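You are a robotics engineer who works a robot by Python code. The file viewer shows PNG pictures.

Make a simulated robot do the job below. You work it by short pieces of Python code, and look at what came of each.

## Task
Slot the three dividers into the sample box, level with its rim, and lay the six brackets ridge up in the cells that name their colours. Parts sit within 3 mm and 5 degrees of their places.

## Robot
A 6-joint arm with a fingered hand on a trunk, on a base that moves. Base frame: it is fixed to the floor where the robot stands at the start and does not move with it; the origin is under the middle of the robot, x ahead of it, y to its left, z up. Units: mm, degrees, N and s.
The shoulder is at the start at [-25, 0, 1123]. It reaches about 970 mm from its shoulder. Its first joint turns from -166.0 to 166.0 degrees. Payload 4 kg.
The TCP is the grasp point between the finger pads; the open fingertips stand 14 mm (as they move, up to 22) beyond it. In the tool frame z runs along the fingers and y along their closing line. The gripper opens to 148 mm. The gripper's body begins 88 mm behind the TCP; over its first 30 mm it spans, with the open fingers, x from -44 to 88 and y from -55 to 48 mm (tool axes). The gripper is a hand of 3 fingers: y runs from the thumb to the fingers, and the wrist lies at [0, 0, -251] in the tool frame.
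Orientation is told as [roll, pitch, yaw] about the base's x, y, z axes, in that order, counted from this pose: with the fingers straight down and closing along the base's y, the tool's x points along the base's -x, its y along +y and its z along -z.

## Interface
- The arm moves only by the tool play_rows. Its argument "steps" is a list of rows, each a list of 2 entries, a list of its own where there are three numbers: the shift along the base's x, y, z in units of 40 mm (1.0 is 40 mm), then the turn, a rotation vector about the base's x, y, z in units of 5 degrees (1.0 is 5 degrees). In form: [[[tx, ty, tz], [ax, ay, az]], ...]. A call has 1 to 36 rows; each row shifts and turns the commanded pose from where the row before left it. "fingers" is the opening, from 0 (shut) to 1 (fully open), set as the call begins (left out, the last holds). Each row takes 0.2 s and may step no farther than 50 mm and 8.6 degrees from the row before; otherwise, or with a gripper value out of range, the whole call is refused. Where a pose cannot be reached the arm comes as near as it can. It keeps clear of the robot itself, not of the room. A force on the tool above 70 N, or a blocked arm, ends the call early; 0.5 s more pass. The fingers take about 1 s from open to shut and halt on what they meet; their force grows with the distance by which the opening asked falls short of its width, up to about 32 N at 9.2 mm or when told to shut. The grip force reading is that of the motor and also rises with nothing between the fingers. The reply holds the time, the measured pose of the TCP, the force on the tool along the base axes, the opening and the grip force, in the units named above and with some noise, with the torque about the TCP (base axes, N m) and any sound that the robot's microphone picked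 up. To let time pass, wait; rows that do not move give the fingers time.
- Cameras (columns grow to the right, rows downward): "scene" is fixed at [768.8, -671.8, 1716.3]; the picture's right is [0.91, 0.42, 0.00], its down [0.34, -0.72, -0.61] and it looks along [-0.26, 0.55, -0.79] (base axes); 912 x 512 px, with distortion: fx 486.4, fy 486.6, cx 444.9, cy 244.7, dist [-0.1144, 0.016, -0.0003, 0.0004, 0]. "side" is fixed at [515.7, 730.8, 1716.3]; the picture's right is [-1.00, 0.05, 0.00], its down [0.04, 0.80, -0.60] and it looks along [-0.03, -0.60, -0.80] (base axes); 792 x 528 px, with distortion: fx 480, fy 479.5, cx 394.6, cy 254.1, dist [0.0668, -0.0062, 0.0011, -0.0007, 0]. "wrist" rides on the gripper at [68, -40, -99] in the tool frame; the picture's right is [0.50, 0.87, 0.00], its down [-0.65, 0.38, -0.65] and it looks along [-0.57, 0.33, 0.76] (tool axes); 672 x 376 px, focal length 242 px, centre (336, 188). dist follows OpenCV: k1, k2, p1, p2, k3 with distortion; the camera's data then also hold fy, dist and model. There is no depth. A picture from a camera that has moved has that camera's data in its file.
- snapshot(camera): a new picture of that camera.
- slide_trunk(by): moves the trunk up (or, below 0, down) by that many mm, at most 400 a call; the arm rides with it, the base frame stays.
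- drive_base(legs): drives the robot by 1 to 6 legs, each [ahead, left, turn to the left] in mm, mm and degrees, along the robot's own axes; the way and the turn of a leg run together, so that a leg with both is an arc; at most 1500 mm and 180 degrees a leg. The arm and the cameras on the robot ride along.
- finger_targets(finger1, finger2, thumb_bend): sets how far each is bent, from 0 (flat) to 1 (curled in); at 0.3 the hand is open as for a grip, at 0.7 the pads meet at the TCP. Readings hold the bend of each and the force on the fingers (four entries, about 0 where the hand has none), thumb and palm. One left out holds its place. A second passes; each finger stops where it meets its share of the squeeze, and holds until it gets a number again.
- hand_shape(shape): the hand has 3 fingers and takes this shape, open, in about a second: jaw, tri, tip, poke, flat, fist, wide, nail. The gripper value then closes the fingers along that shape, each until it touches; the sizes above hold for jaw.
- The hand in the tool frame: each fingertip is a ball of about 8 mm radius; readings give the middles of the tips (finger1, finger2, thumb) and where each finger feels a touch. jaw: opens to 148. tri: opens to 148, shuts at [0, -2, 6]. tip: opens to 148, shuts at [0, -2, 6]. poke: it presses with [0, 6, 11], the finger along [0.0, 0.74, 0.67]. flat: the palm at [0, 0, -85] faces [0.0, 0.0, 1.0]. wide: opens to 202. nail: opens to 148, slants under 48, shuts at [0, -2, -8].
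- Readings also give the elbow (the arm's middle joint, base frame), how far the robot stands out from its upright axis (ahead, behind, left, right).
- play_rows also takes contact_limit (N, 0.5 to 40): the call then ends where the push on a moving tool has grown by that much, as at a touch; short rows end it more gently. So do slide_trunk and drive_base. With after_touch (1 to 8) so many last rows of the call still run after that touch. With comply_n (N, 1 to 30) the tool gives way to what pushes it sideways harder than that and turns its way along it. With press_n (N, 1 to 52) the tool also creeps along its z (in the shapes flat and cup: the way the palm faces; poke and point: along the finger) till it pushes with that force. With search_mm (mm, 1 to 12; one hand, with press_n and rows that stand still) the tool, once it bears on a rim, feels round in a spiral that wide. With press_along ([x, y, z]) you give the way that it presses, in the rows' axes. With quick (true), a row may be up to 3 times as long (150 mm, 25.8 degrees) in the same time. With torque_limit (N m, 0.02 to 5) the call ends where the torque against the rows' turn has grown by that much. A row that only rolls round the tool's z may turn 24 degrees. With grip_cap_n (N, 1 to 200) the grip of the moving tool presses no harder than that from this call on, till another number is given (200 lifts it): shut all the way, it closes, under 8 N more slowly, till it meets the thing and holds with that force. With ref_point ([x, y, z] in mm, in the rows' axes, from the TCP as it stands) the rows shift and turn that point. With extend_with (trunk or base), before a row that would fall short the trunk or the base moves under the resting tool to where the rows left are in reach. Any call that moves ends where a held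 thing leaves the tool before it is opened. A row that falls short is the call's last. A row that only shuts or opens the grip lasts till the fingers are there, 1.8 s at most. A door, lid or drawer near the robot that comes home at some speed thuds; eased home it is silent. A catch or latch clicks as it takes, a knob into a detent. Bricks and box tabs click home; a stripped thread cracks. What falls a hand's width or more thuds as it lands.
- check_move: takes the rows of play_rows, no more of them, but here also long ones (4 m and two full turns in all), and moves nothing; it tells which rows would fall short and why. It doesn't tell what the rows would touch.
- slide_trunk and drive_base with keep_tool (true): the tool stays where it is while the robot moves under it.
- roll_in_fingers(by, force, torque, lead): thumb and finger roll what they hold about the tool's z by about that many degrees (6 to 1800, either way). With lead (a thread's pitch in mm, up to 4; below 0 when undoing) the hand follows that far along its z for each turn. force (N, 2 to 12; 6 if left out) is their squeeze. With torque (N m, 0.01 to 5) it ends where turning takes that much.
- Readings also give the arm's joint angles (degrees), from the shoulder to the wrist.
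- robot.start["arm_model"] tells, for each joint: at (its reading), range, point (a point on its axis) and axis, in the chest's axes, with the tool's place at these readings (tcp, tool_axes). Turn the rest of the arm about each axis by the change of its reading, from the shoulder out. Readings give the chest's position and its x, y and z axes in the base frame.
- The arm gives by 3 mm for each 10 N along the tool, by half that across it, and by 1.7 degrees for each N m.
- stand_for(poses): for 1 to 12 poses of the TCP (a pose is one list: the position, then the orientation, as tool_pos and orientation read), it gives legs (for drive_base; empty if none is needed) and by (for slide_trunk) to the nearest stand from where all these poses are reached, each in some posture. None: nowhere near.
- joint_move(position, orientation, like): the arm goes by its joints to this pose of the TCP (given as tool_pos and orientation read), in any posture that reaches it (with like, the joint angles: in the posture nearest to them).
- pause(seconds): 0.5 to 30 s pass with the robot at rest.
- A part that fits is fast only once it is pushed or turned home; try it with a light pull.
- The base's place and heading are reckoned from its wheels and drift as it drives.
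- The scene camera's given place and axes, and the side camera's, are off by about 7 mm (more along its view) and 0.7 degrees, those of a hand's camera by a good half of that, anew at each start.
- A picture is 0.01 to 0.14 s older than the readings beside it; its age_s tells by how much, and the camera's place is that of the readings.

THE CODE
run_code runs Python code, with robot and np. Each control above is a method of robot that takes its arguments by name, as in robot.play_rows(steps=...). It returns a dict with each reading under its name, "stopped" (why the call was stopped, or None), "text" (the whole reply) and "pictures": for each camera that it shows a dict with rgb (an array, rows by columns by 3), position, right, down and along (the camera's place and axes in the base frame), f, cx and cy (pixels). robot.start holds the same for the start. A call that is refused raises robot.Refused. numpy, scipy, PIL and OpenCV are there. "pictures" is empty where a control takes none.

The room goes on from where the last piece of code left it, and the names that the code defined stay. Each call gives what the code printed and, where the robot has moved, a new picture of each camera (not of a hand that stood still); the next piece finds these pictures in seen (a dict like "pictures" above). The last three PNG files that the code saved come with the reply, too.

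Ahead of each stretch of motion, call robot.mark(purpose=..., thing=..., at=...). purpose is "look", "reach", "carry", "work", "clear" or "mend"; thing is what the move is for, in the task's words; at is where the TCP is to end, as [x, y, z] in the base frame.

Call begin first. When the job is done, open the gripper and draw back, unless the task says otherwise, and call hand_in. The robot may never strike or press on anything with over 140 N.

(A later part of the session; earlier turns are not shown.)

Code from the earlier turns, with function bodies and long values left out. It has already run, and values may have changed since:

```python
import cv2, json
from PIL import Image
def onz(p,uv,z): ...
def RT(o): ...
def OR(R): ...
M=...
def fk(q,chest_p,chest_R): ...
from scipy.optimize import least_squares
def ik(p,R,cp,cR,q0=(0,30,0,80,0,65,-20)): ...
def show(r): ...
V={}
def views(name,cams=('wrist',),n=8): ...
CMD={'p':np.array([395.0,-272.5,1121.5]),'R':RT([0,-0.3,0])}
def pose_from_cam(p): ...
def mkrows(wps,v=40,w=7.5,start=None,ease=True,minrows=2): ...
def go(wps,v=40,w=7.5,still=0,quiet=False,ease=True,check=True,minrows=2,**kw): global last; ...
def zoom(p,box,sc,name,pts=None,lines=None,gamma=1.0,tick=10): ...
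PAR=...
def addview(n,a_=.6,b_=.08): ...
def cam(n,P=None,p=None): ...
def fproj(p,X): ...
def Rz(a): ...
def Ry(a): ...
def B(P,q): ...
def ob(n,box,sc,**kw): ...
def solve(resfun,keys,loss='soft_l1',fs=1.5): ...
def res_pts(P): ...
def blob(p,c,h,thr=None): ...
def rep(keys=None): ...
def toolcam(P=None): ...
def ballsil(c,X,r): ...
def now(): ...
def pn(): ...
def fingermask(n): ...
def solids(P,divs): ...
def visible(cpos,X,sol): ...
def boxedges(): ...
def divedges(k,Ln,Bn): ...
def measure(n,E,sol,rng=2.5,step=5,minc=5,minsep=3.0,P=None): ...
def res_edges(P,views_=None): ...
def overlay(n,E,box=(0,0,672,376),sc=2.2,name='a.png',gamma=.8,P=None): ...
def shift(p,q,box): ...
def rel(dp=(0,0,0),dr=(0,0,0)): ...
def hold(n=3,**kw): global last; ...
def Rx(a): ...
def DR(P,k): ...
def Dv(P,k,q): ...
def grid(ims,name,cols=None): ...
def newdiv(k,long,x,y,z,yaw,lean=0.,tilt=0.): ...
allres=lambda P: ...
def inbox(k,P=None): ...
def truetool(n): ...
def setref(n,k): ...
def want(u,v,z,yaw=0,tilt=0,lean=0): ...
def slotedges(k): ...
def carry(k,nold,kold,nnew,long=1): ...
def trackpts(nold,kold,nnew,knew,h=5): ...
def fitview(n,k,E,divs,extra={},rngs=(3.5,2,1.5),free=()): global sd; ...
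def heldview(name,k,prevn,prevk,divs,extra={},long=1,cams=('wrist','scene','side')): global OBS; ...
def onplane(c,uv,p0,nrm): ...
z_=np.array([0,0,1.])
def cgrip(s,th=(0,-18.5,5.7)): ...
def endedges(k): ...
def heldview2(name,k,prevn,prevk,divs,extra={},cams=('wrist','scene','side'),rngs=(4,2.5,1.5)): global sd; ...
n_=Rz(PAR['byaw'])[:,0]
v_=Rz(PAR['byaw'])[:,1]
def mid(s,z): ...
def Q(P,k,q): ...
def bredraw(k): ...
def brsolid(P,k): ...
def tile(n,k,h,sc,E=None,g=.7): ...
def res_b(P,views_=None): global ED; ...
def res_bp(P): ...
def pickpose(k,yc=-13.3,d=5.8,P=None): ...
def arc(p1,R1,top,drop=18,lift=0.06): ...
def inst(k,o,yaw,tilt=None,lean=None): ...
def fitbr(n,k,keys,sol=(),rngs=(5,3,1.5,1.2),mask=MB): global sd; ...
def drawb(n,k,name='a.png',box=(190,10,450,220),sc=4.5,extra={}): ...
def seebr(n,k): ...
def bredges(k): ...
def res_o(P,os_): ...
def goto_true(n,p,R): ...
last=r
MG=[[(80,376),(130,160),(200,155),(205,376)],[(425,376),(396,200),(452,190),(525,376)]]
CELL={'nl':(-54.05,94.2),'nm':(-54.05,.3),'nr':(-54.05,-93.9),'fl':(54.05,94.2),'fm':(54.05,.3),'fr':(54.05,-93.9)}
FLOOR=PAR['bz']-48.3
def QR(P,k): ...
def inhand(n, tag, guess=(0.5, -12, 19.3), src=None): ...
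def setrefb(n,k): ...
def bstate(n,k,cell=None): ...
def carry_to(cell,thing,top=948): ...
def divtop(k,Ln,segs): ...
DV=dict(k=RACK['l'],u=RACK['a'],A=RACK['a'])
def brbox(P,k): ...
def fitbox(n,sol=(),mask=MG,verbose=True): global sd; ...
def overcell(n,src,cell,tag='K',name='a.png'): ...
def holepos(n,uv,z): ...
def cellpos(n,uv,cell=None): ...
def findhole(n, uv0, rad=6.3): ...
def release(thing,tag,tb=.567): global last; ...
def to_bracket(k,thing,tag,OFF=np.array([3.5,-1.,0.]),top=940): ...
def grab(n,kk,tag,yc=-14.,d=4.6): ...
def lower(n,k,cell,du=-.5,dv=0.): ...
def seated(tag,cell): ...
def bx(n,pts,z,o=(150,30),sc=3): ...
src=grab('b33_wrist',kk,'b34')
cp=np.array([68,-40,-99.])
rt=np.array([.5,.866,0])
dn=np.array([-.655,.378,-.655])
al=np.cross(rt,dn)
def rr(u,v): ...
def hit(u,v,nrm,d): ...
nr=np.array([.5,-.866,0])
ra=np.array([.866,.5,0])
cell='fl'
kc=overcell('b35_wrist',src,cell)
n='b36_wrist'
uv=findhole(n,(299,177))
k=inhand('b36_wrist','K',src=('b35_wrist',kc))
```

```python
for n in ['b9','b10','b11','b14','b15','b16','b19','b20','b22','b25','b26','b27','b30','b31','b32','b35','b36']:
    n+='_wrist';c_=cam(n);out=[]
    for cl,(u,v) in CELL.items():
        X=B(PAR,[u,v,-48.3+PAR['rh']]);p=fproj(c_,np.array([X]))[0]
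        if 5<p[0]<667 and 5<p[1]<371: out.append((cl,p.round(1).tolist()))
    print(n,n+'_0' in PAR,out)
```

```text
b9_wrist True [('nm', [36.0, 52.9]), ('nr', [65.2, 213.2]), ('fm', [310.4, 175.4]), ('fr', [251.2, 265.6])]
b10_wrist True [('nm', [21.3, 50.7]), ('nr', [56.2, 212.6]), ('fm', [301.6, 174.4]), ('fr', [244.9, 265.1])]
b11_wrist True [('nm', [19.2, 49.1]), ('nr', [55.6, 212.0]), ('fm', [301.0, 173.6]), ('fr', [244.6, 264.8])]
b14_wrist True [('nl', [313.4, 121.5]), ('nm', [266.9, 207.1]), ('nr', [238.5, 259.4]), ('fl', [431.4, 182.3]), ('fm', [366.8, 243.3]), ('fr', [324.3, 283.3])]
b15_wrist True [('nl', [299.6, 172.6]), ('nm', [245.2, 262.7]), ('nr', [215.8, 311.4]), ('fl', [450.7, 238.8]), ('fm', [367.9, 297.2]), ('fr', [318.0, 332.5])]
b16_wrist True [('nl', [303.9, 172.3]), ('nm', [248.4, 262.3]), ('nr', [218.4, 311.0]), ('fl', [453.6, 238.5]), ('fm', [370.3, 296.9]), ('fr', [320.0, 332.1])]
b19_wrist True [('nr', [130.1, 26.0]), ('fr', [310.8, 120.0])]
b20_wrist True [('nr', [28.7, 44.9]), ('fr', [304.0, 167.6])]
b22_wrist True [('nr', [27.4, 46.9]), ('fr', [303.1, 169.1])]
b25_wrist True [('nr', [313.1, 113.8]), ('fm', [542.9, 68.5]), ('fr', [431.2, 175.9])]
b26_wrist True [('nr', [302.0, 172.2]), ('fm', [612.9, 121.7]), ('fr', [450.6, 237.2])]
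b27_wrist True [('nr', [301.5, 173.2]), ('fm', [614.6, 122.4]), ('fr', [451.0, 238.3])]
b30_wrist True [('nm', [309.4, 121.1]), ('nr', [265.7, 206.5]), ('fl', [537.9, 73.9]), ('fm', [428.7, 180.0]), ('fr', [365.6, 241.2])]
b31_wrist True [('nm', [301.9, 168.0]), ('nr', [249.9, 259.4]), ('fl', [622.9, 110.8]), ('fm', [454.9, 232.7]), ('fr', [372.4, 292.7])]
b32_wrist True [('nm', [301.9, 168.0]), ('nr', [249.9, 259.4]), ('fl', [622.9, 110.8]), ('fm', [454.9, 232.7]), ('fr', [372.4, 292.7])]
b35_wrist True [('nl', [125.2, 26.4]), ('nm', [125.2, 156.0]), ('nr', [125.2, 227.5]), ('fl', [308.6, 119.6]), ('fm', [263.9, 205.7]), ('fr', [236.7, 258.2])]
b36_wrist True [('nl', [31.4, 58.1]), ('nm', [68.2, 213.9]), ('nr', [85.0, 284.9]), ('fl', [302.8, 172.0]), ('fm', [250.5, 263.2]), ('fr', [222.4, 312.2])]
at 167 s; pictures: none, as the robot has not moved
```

```python
def holefit(n,cell,uv0=None,r=3.0,z=None,rng=5.):
    c_=cam(n);im=V[n].get('f32');z=FLOOR+PAR['rh'] if z is None else z
    if im is None: im=V[n]['rgb'].astype(np.float32)
    im=np.sqrt(np.clip(im,0,None)).astype(np.float32)
    X0=B(PAR,[*CELL[cell],0]);X0[2]=z;th=np.linspace(0,2*np.pi,40,endpoint=False);C=np.c_[np.cos(th),np.sin(th),0*th]
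    p0=fproj(c_,X0)[0];E=fproj(c_,X0+C*r)-p0;T=np.roll(E,-1,0)-np.roll(E,1,0);N=np.c_[T[:,1],-T[:,0]];N/=np.linalg.norm(N,axis=1)[:,None];N*=np.sign((N*E).sum(1))[:,None]
    uv0=p0 if uv0 is None else np.array(uv0,float);best=None
    for du in np.arange(-rng,rng+.01,.2):
        for dv in np.arange(-rng,rng+.01,.2):
            q=uv0+[du,dv]+E;a_=q-N*1.1;b_=q+N*1.1
            A_=cv2.remap(im,a_[:,0].astype(np.float32)[None],a_[:,1].astype(np.float32)[None],cv2.INTER_LINEAR)[0];B_=cv2.remap(im,b_[:,0].astype(np.float32)[None],b_[:,1].astype(np.float32)[None],cv2.INTER_LINEAR)[0]
            s=np.sqrt(np.linalg.norm(A_-B_,axis=1)).mean()
            if best is None or s>best[0]:best=(s,uv0+[du,dv])
    return best[1],best[1]+E,best[0]
for r in(2.6,2.8,3.,3.2,3.4): print(r,holefit('b22_wrist','fr',(300.5,171),r=r,rng=2)[::2],holefit('b36_wrist','nl',(22,57),r=r,rng=3)[::2])
HO={'nl':[('b16',(302,174)),('b35',(120,26)),('b36',(22,57))],'fm':[('b11',(301,174)),('b25',(546,67)),('b26',(620,121)),('b27',(621,122))],'nm':[('b32',(301,170)),('b35',(124,157))],'fr':[('b22',(300.5,171)),('b30',(365,243))]}
tiles=[];HF={}
for cl,L in HO.items():
    for n,uv in L:
        n+='_wrist';c0,E,s=holefit(n,cl,uv,r=3.,rng=3.);HF[cl,n]=c0;print(cl,n,c0.round(1),round(s,2),cellpos(n,c0,cl))
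        x,y=int(c0[0]),int(c0[1]);tiles.append(zoom(V[n],(x-20,y-20,x+20,y+20),6,None,gamma=.55,lines=[list(E)+[E[0]]]))
W=Image.new('RGB',(240*6,480))
for i,t in enumerate(tiles):W.paste(t,(240*(i%6),240*(i//6)))
W.save('a.png')
for cl,L in HO.items():
    def f(x): return np.concatenate([fproj(cam(n+'_wrist'),B(PAR,[CELL[cl][0]+x[0],CELL[cl][1]+x[1],-48.3+PAR['rh']+x[2]]))[0]-HF[cl,n+'_wrist'] for n,_ in L])
    s=least_squares(f,[0,0,0]);print(cl,s.x.round(2),s.fun.round(1))
```

```text
2.6 (array([300.3, 170.4]), np.float32(2.4544415)) (array([19. , 55.8]), np.float32(2.3625546))
2.8 (array([300.5, 170.6]), np.float32(2.6281025)) (array([23., 59.]), np.float32(2.5753267))
3.0 (array([300.5, 170.8]), np.float32(2.7207553)) (array([21.8, 58.2]), np.float32(2.9399042))
3.2 (array([300.5, 171. ]), np.float32(2.7184372)) (array([21.6, 58. ]), np.float32(3.1961694))
3.4 (array([300.5, 171. ]), np.float32(2.5764544)) (array([21.6, 58. ]), np.float32(3.0773702))
nl b16_wrist [300.2 173.4] 2.88 ('nl', [-1.36, -1.57])
nl b35_wrist [120.   26.4] 3.23 ('nl', [-2.43, -1.35])
nl b36_wrist [21.8 58.2] 2.94 ('nl', [-3.08, -1.73])
fm b11_wrist [300.8 173.6] 2.25 ('fm', [-0.1, -0.06])
fm b25_wrist [546.   67.2] 2.28 ('fm', [0.93, 1.34])
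fm b26_wrist [619. 121.] 2.14 ('fm', [2.04, 1.54])
fm b27_wrist [621.  121.6] 2.18 ('fm', [2.04, 1.64])
nm b32_wrist [301.  169.6] 2.99 ('nm', [0.02, -1.15])
nm b35_wrist [123.6 157. ] 3.26 ('nm', [-1.08, -1.65])
fr b22_wrist [300.5 170.8] 2.72 ('fr', [-0.68, -1.64])
fr b30_wrist [364.6 242.6] 2.68 ('fr', [0.36, -2.54])
nl [-1.7 -0.6  1.5] [-0.   0.2 -0.2 -0.2  0.2  0. ]
fm [-0.5  1.1  1.8] [-0.   0.2  0.4 -0.1 -0.  -0.1 -0.2  0. ]
nm [-0.3 -0.1  1.4] [-0.  0.  0. -0.]
fr [-1.1 -0.4  1.7] [-0.1  0.   0.1 -0.1]
at 167 s; pictures: a.png
```

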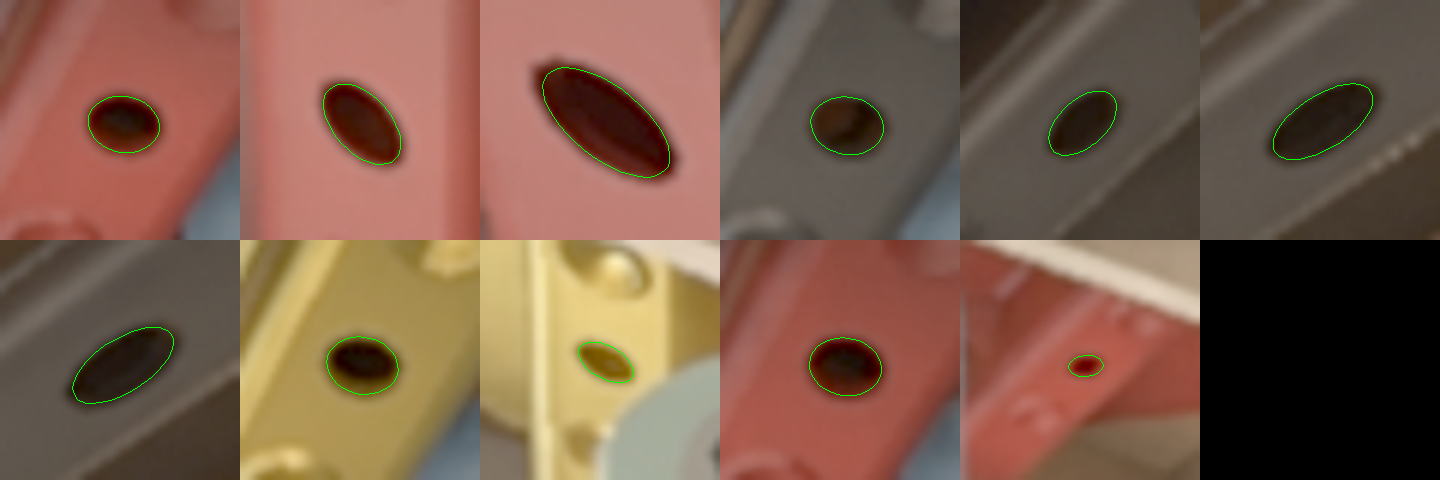

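```python
def truehole(n,cell,uv0):
    c0,E,s=holefit(n,cell,uv0,r=3.1,rng=3.,z=FLOOR+PAR['rh']+1.6);X=onz(cam(n),[c0],FLOOR+PAR['rh']+1.6)[0];c_=(X-B(PAR,[0,0,0]))@Rz(PAR['byaw']);return c0.round(1),(c_[:2]-CELL[cell]).round(2)
print(truehole('b36_wrist','fl',(299,177)),truehole('b27_wrist','nr',(301,172)))
go([rel(n_*1.4+v_*2.3+z_*.2)],v=1,ease=False,contact_limit=4);pn()
views('b37',('wrist',),6);n='b37_wrist';fitbox(n);print(truehole(n,'fl',(299,177)),truetool(n)[0][2]-FLOOR)
zoom(V[n],(150,30,480,270),3,'a.png',gamma=.6)
```

```text
(array([299.2, 176.8]), array([-0.7, -2.5])) (array([300.8, 171.8]), array([-1.1,  1.8]))
{'time_s': 168.0, 'stopped': None, 'tool_pos': [494.1, 95.4, 875.1], 'orientation': [-0.1, 0.2, -76.3], 'contact_force': [-0.3, 0.1, -1.5], 'ft_torque': [0.01, -0.02, -0.03], 'grip_width': 20.6, 'finger_force': 17.9, 'finger forces': [0.0, 0.0, 0.0, 0.1, 15.2, 0.1], 'fingertips': [[5.6, 0.6, 5.5], [-5.2, 1.9, 6.0], [-0.4, -29.2, 5.0]], 'joint angles': [-11.4, 26.0, 0.0, 119.0, -3.1, 27.6, 0.3], 'robot x, y, heading': [96.4, 9.5, 0.0], 'chest position': [39.7, 9.4, 1127.2]}
  extra {'touch': [None, None, [-0.4, -24.2, 4.7]], "joints allow a turn about the tool's z of": [170.0, -170.0]}
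  cmd [495.5  92.9 873.2] [ -0.1   0.2 -76.3]
now [493.5  95.8 874.6] [-0.08, 0.04, -76.23] cmd [495.5  92.9 873.2] [-0.1, 0.2, -76.3]
b37_wrist_0=1.88(0.08) b37_wrist_1=-0.64(0.05) b37_wrist_2=-0.15(0.09) b37_wrist_3=0.03(0.02) b37_wrist_4=0.05(0.03) b37_wrist_5=-0.02(0.03)
box rms 0.5 396
(array([299.2, 176.6]), array([-0.1,  0.6])) 21.911245023107654
at 168 s; pictures: scene, wrist, side, a.png
```

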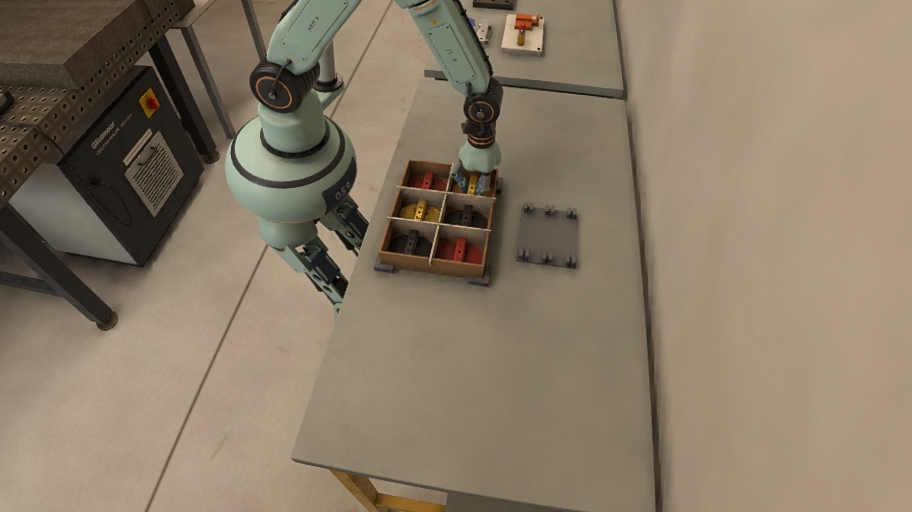

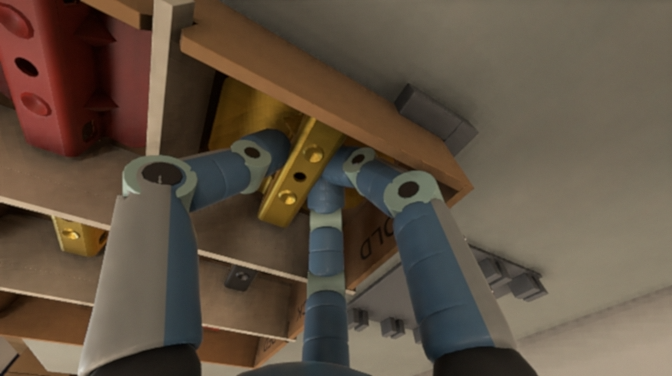

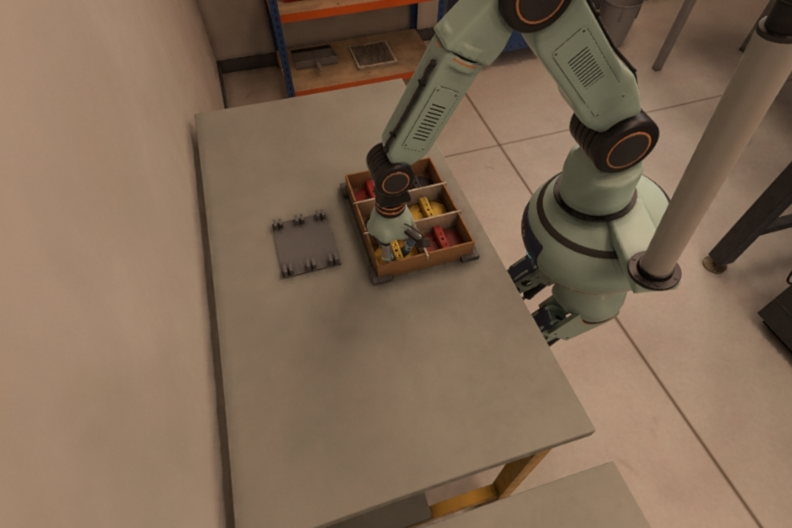

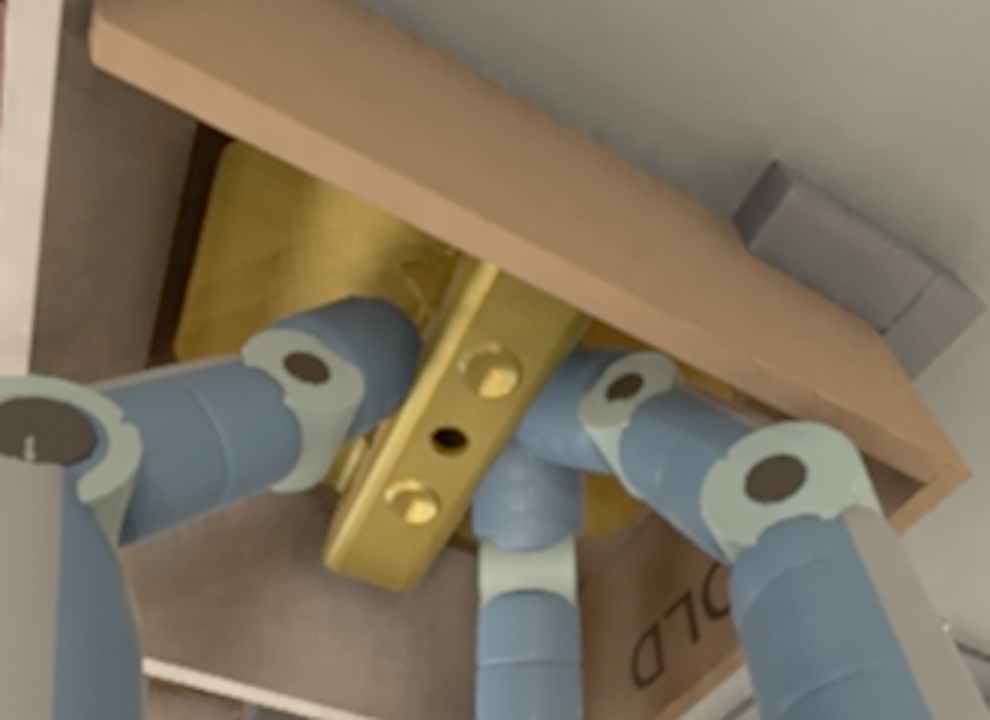

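```python
go([rel(n_*.9-v_*.9-z_*1.6)],v=1,ease=False,contact_limit=3.5);pn()
views('b38',('wrist',),6);n='b38_wrist';fitbox(n);print(truehole(n,'fl',(299,177)),truetool(n)[0][2]-FLOOR)
```

```text
{'time_s': 169.0, 'stopped': None, 'tool_pos': [494.9, 95.3, 873.7], 'orientation': [-0.1, 0.2, -76.3], 'contact_force': [-0.6, -0.2, -0.4], 'ft_torque': [0.02, 0.01, -0.02], 'grip_width': 20.6, 'finger_force': 17.6, 'finger forces': [0.0, 0.0, 0.0, 0.1, 15.3, 0.1], 'fingertips': [[5.6, 0.6, 5.5], [-5.2, 1.9, 6.0], [-0.4, -29.2, 5.0]], 'joint angles': [-11.3, 26.2, 0.0, 118.7, -3.0, 27.6, 0.1], 'robot x, y, heading': [96.4, 9.5, 0.0], 'chest position': [39.7, 9.4, 1127.2]}
  extra {'touch': [None, None, [0.2, -23.9, 5.3]], "joints allow a turn about the tool's z of": [170.0, -170.0]}
  cmd [496.6  92.2 871.6] [ -0.1   0.2 -76.3]
now [494.3  94.3 872.8] [-0.04, 0.17, -76.3] cmd [496.6  92.2 871.6] [-0.1, 0.2, -76.3]
b38_wrist_0=2.37(0.08) b38_wrist_1=0.65(0.04) b38_wrist_2=0.69(0.09) b38_wrist_3=-0.10(0.02) b38_wrist_4=0.08(0.03) b38_wrist_5=0.05(0.03)
box rms 0.5 398
(array([299.2, 176.6]), array([0.9, 0.5])) 21.012460645214105
at 169 s; pictures: scene, wrist, side
```

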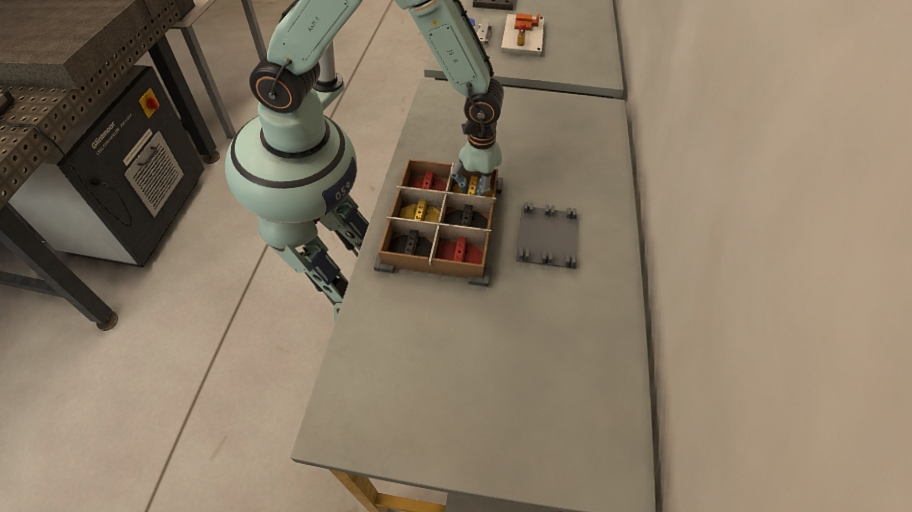

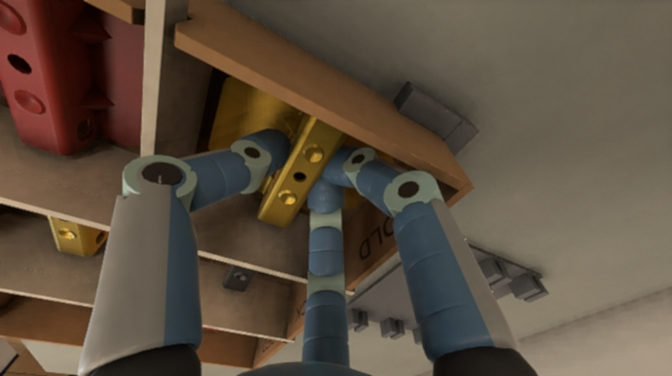

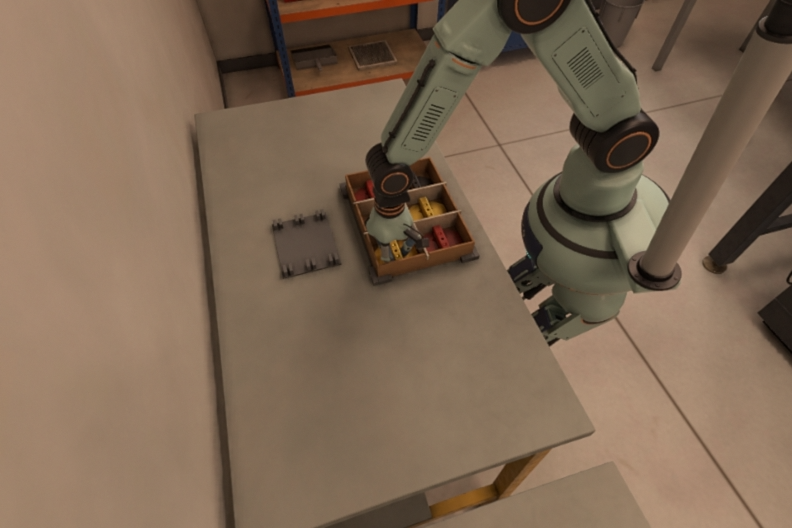

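```python
release('gold bracket','b39',.555);print(truehole('b39_wrist','fl',(298,176)))
```

```text
{'time_s': 170.3, 'stopped': None, 'tool_pos': [495.0, 95.2, 874.2], 'orientation': [-0.1, 0.3, -76.3], 'contact_force': [0.1, 0.3, 0.3], 'ft_torque': [0.03, 0.03, 0.01], 'grip_width': 25.4, 'finger_force': 0.3, 'finger forces': [0.5, 0.1, 0.0, 0.1, 0.0, 0.0], 'fingertips': [[9.3, 4.9, 5.5], [-9.6, 5.3, 6.0], [-0.6, -33.8, 6.1]], 'joint angles': [-11.3, 26.1, 0.0, 118.7, -2.9, 27.7, 0.0], 'robot x, y, heading': [96.4, 9.5, 0.0], 'chest position': [39.7, 9.3, 1127.2]}
  extra {'mean force': [-0.07, -0.37, -0.15], 'touch': [[40.5, 20.0, -27.5], None, None]}
[0.69, 0.69, 0.55]
b39_wrist_0=2.01(0.08) b39_wrist_1=-1.49(0.04) b39_wrist_2=-0.28(0.09) b39_wrist_3=-0.07(0.02) b39_wrist_4=0.00(0.03) b39_wrist_5=-0.05(0.03)
box rms 0.5 392
hole [298.2 174.8] ('fl', [0.53, -0.39])
(array([298.2, 174.8]), array([0.2, 0.8]))
at 170 s; pictures: scene, wrist, side, b.png
```

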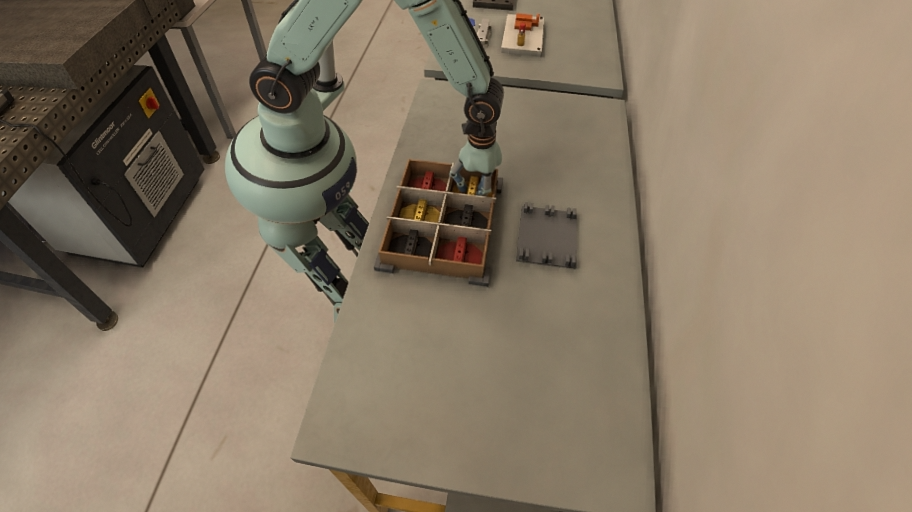

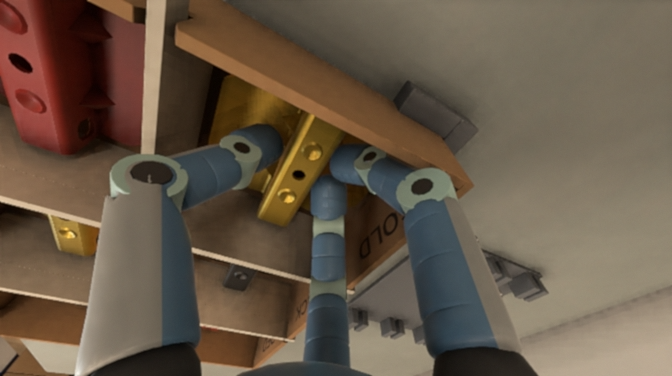

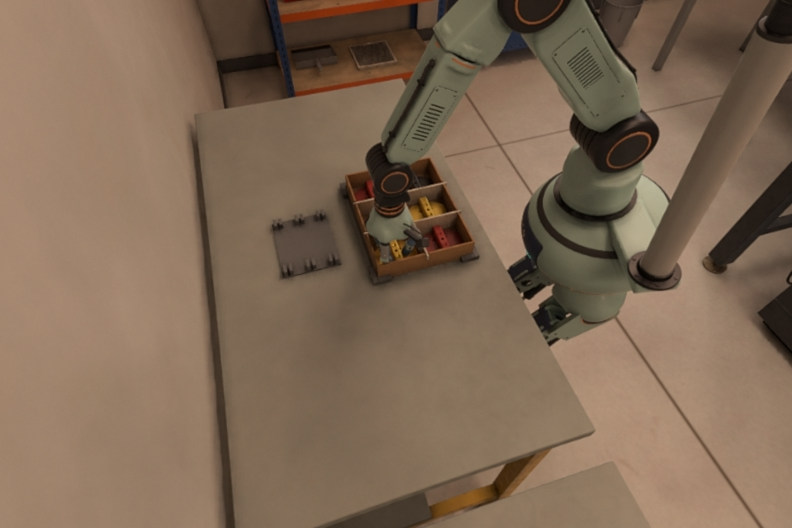

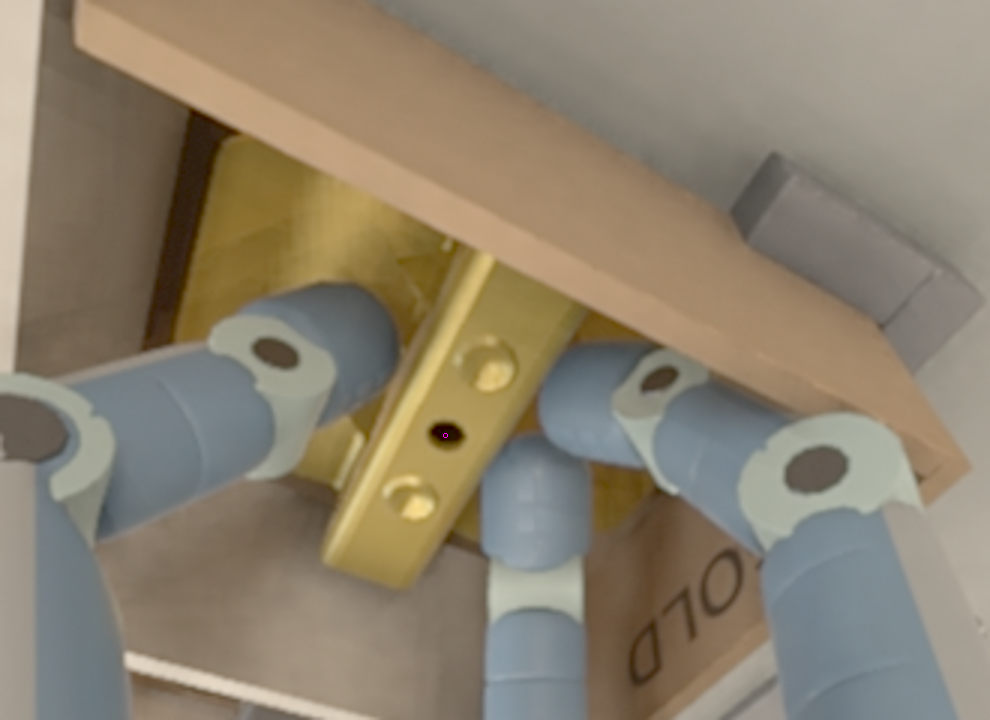

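```python
p0=CMD['p'].copy();end=p0+np.array([-25,45,165.])
robot.mark(purpose='clear',thing='sample box',at=end.round().tolist())
go([(p0+z_*72,CMD['R'])],v=14,ease=False)
if not last['stopped']:
    go([(end,CMD['R'])],v=22,still=2,fingers=1.0,grip_cap_n=200)
views('fin',('wrist','scene','side'),8)
zoom(V['fin_scene'],(360,145,520,295),6,'a.png',gamma=.75);zoom(V['fin_side'],(330,145,490,295),6,'b.png',gamma=.7);zoom(V['fin_wrist'],(100,0,560,260),3,'c.png',gamma=.7)
```

```text
{'time_s': 172.0, 'stopped': None, 'tool_pos': [495.4, 94.6, 943.8], 'orientation': [0.0, 0.2, -76.3], 'contact_force': [0.2, 1.0, -0.1], 'ft_torque': [-0.02, -0.01, 0.0], 'grip_width': 26.2, 'finger_force': 0.0, 'finger forces': [0.0, 0.0, 0.1, 0.1, 0.0, 0.1], 'fingertips': [[7.9, 5.3, 4.5], [-9.6, 5.3, 6.0], [0.0, -35.4, 5.2]], 'joint angles': [-11.4, 17.4, 0.0, 117.5, -2.3, 37.6, -0.6], 'robot x, y, heading': [96.4, 9.5, 0.0], 'chest position': [39.7, 9.4, 1127.2]}
  extra {"joints allow a turn about the tool's z of": [170.0, -170.0]}
  cmd [496.6  92.2 943.6] [ -0.1   0.2 -76.3]
{'time_s': 174.2, 'stopped': None, 'tool_pos': [469.0, 140.6, 1036.8], 'orientation': [-0.1, 0.2, -76.3], 'contact_force': [1.0, 0.0, -0.7], 'ft_torque': [-0.03, -0.01, -0.01], 'grip_width': 147.8, 'finger_force': 0.0, 'finger forces': [0.0, 0.0, 0.0, 0.0, 0.0, 0.0], 'fingertips': [[71.0, 41.5, 6.1], [-71.2, 40.5, 6.4], [0.0, -81.8, 5.8]], 'joint angles': [-19.1, 6.9, 0.0, 115.0, -3.1, 51.0, 7.2], 'robot x, y, heading': [96.4, 9.5, 0.0], 'chest position': [39.7, 9.4, 1127.2]}
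  extra {'mean force': [0.04, -0.22, -0.1], "joints allow a turn about the tool's z of": [160.0, -180.0]}
  cmd [ 471.6  137.2 1036.6] [ -0.1   0.2 -76.3]
at 174 s; pictures: scene, wrist, side, a.png, b.png, c.png
```

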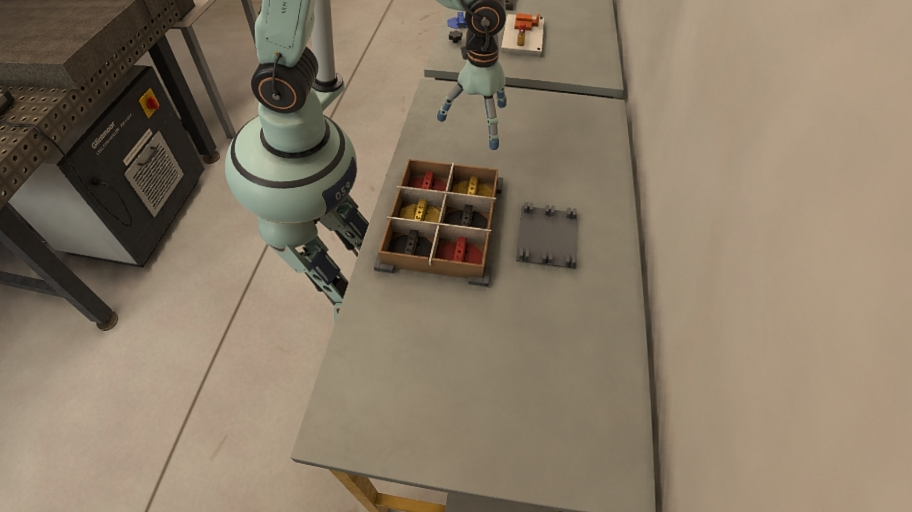

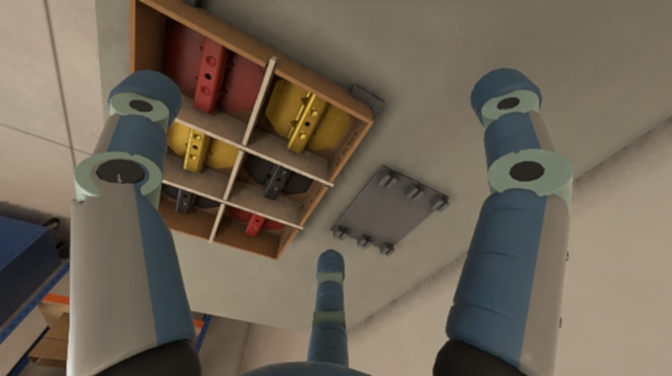

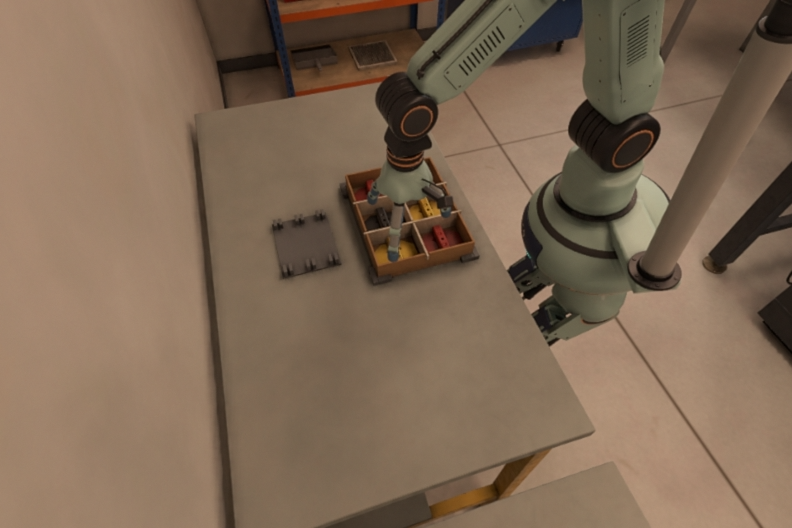

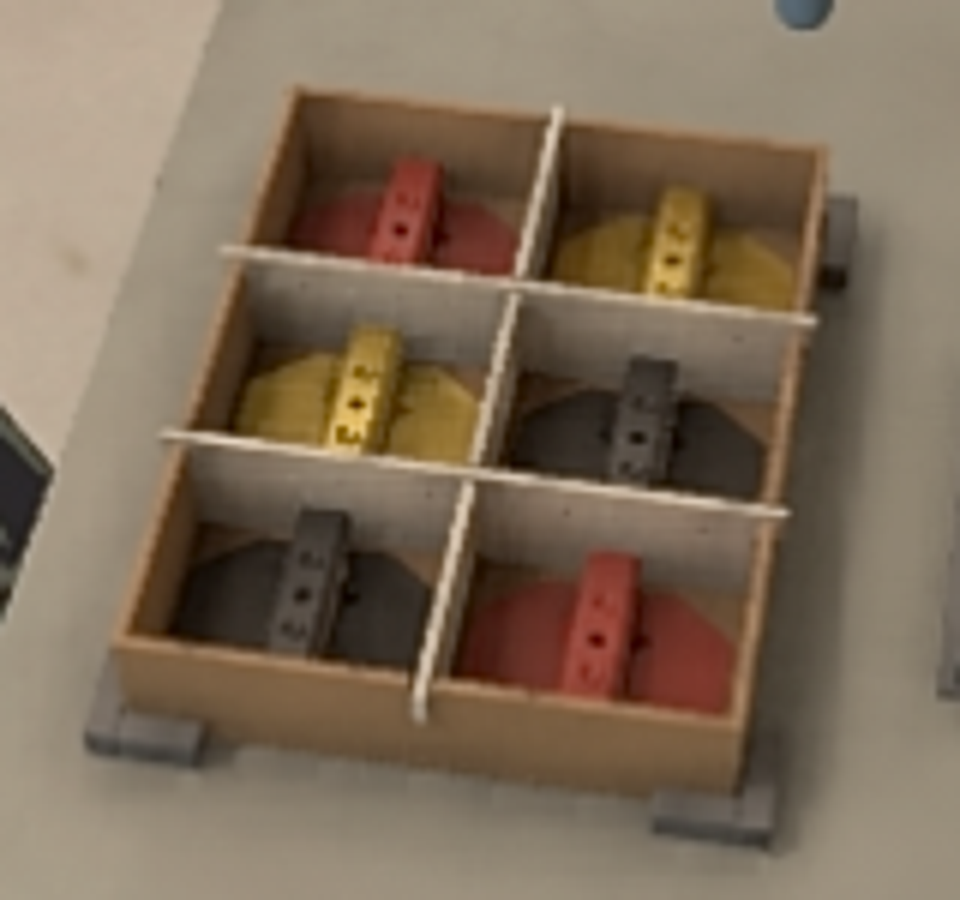

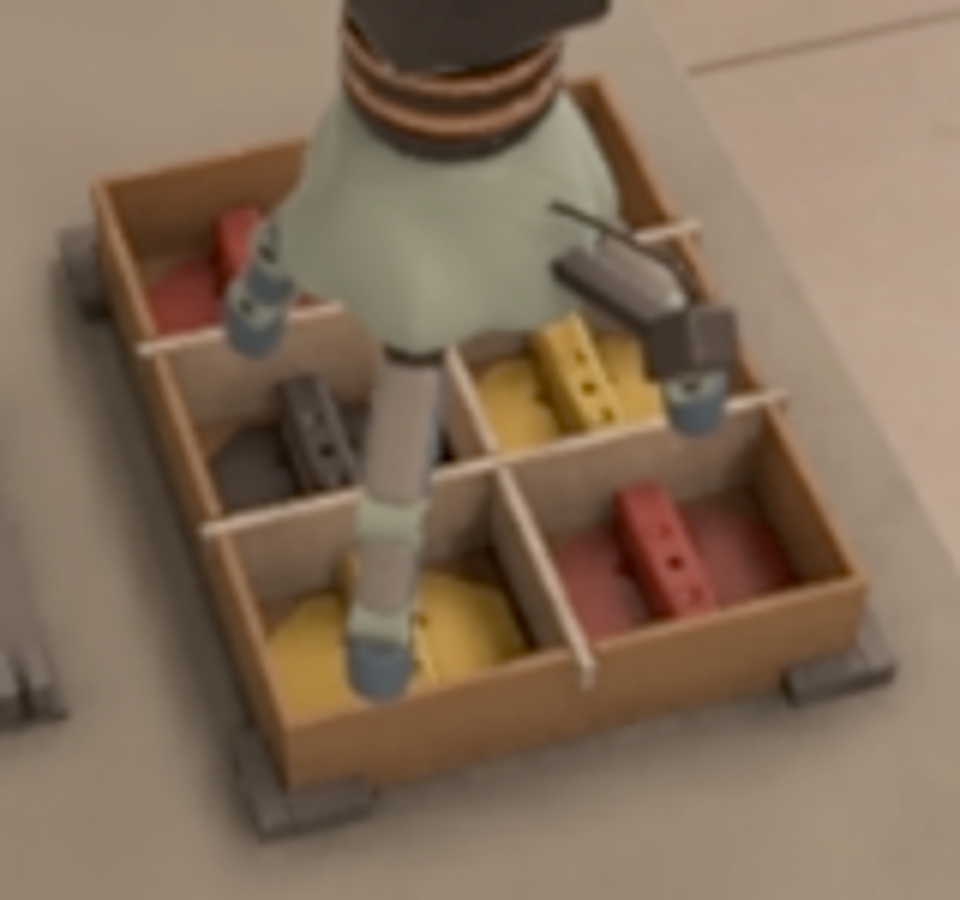

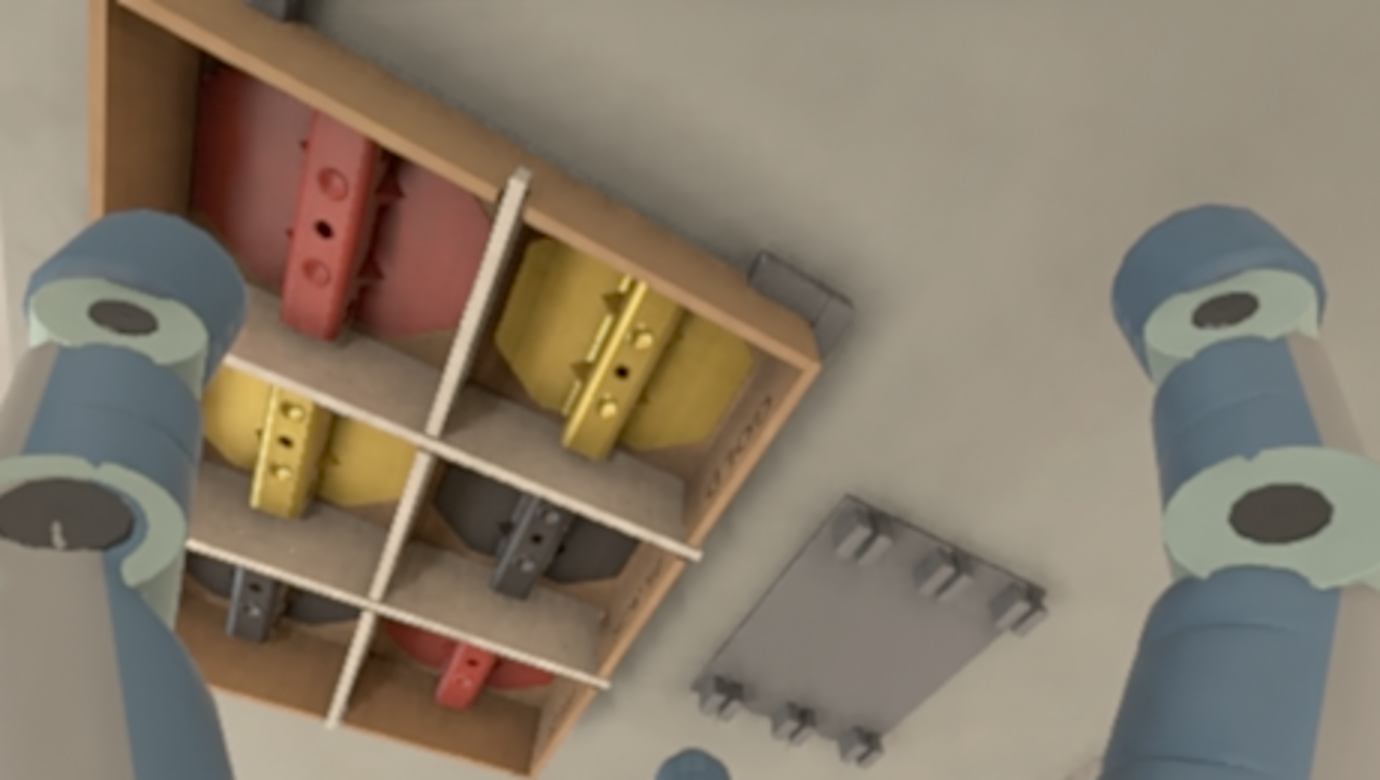

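```python
n='fin_wrist';print(type(MG),getattr(MG,'shape',None),getattr(MG,'dtype',None),MG[340,120],MG[20,600])
M=np.zeros((376,672),np.uint8)
for poly in([(105,65),(185,65),(185,125),(172,160),(168,230),(205,376),(60,376),(65,160),(100,130)],[(310,245),(352,245),(355,376),(300,376)],[(465,60),(550,60),(585,170),(565,376),(430,376)]): cv2.fillPoly(M,[np.array(poly,np.int32)],1)
M=M.astype(MG.dtype) if MG[340,120] else (1-M).astype(MG.dtype)
if MG.dtype!=bool and MG.max()>1: M=M*MG.max()
fitbox(n,mask=M);c_=cam(n);L=[];zt=-48.3+PAR['rh']+1.6
for cl,(u,v) in CELL.items():
    p=fproj(c_,B(PAR,[u,v,zt]))[0];c0,E,s=holefit(n,cl,p,r=3.1,rng=2.4,z=FLOOR+PAR['rh']+1.6)
    X=onz(c_,[c0],FLOOR+PAR['rh']+1.6)[0];e=((X-B(PAR,[0,0,0]))@Rz(PAR['byaw']))[:2]-[u,v];print(cl,e.round(1),round(s,2))
    L.append(list(E)+[E[0]]);L.append(list(fproj(c_,B(PAR,[[u+a,v+b_,zt] for a,b_ in[(-9,-41),(9,-41),(9,41),(-9,41),(-9,-41)]]))))
print({k:round(float(np.sqrt((res_edges(PAR,[n])**2).mean())),2) for k in['rms']})
zoom(V[n],(125,0,385,265),5,'a.png',gamma=.7,lines=L)
c_=cam('fin_scene');L=[]
for cl,(u,v) in CELL.items():
    p=fproj(c_,B(PAR,[u,v,zt]))[0];L.append([p+[-1,0],p+[1,0]]);L.append([p+[0,-1],p+[0,1]]);L.append(list(fproj(c_,B(PAR,[[u+a,v+b_,zt] for a,b_ in[(-9,-41),(9,-41),(9,41),(-9,41),(-9,-41)]]))))
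zoom(V['fin_scene'],(370,150,510,290),8,'b.png',gamma=.7,lines=L)
print(DV)
for k in DV:
    kk_=k[0] if isinstance(k,(tuple,list)) else k
    print(kk_,{a:round(float(PAR[kk_+a]),2) for a in('x','y','z','yaw','lean','tilt') if kk_+a in PAR})
```

```text
Traceback (most recent call last):
  File "code97", line 1, in <module>
    n='fin_wrist';print(type(MG),getattr(MG,'shape',None),getattr(MG,'dtype',None),MG[340,120],MG[20,600])
                                                                                   ~~^^^^^^^^^
TypeError: list indices must be integers or slices, not tuple
at 174 s; pictures: none, as the robot has not moved
```

```python
n='fin_wrist';print(MG)
M=[[(105,65),(185,65),(185,125),(172,160),(168,230),(205,376),(60,376),(65,160),(100,130)],[(310,245),(352,245),(355,376),(300,376)],[(465,60),(550,60),(585,170),(565,376),(430,376)]]
fitbox(n,mask=M);c_=cam(n);L=[];zt=-48.3+PAR['rh']+1.6
for cl,(u,v) in CELL.items():
    p=fproj(c_,B(PAR,[u,v,zt]))[0];c0,E,s=holefit(n,cl,p,r=3.1,rng=2.4,z=FLOOR+PAR['rh']+1.6)
    X=onz(c_,[c0],FLOOR+PAR['rh']+1.6)[0];e=((X-B(PAR,[0,0,0]))@Rz(PAR['byaw']))[:2]-[u,v];print(cl,e.round(1),round(s,2))
    L.append(list(E)+[E[0]]);L.append(list(fproj(c_,B(PAR,[[u+a,v+b_,zt] for a,b_ in[(-9,-41),(9,-41),(9,41),(-9,41),(-9,-41)]]))))
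# divider tops as they should lie: level with the rim
for a,b_ in[((-2,-149),(2,149)),((-115.6,45.1),(115.6,49.2)),((-115.6,-49.2),(115.6,-45.1))]:
    L.append(list(fproj(c_,B(PAR,[[a[0],a[1],0],[b_[0],a[1],0],[b_[0],b_[1],0],[a[0],b_[1],0],[a[0],a[1],0]]))))
zoom(V[n],(125,0,385,265),5,'a.png',gamma=.7,lines=L)
c_=cam('fin_scene');L=[]
for cl,(u,v) in CELL.items():
    p=fproj(c_,B(PAR,[u,v,zt]))[0];L.append([p+[-1,0],p+[1,0]]);L.append([p+[0,-1],p+[0,1]]);L.append(list(fproj(c_,B(PAR,[[u+a,v+b_,zt] for a,b_ in[(-9,-41),(9,-41),(9,41),(-9,41),(-9,-41)]]))))
zoom(V['fin_scene'],(370,150,510,290),8,'b.png',gamma=.7,lines=L)
```

```text
[[(80, 376), (130, 160), (200, 155), (205, 376)], [(425, 376), (396, 200), (452, 190), (525, 376)]]
fin_wrist_0=1.62(0.40) fin_wrist_1=0.33(0.23) fin_wrist_2=-1.07(0.26) fin_wrist_3=-0.08(0.06) fin_wrist_4=-0.07(0.07) fin_wrist_5=0.03(0.04)
box rms 0.63 377
nl [-1.5 -0.4] 3.07
nm [-0.4 -0.2] 3.16
nr [-0.7  1.4] 2.05
fl [0.2 0.7] 3.04
fm [-0.1  1.1] 2.28
fr [-1.1 -0.6] 2.29
at 174 s; pictures: a.png, b.png
```

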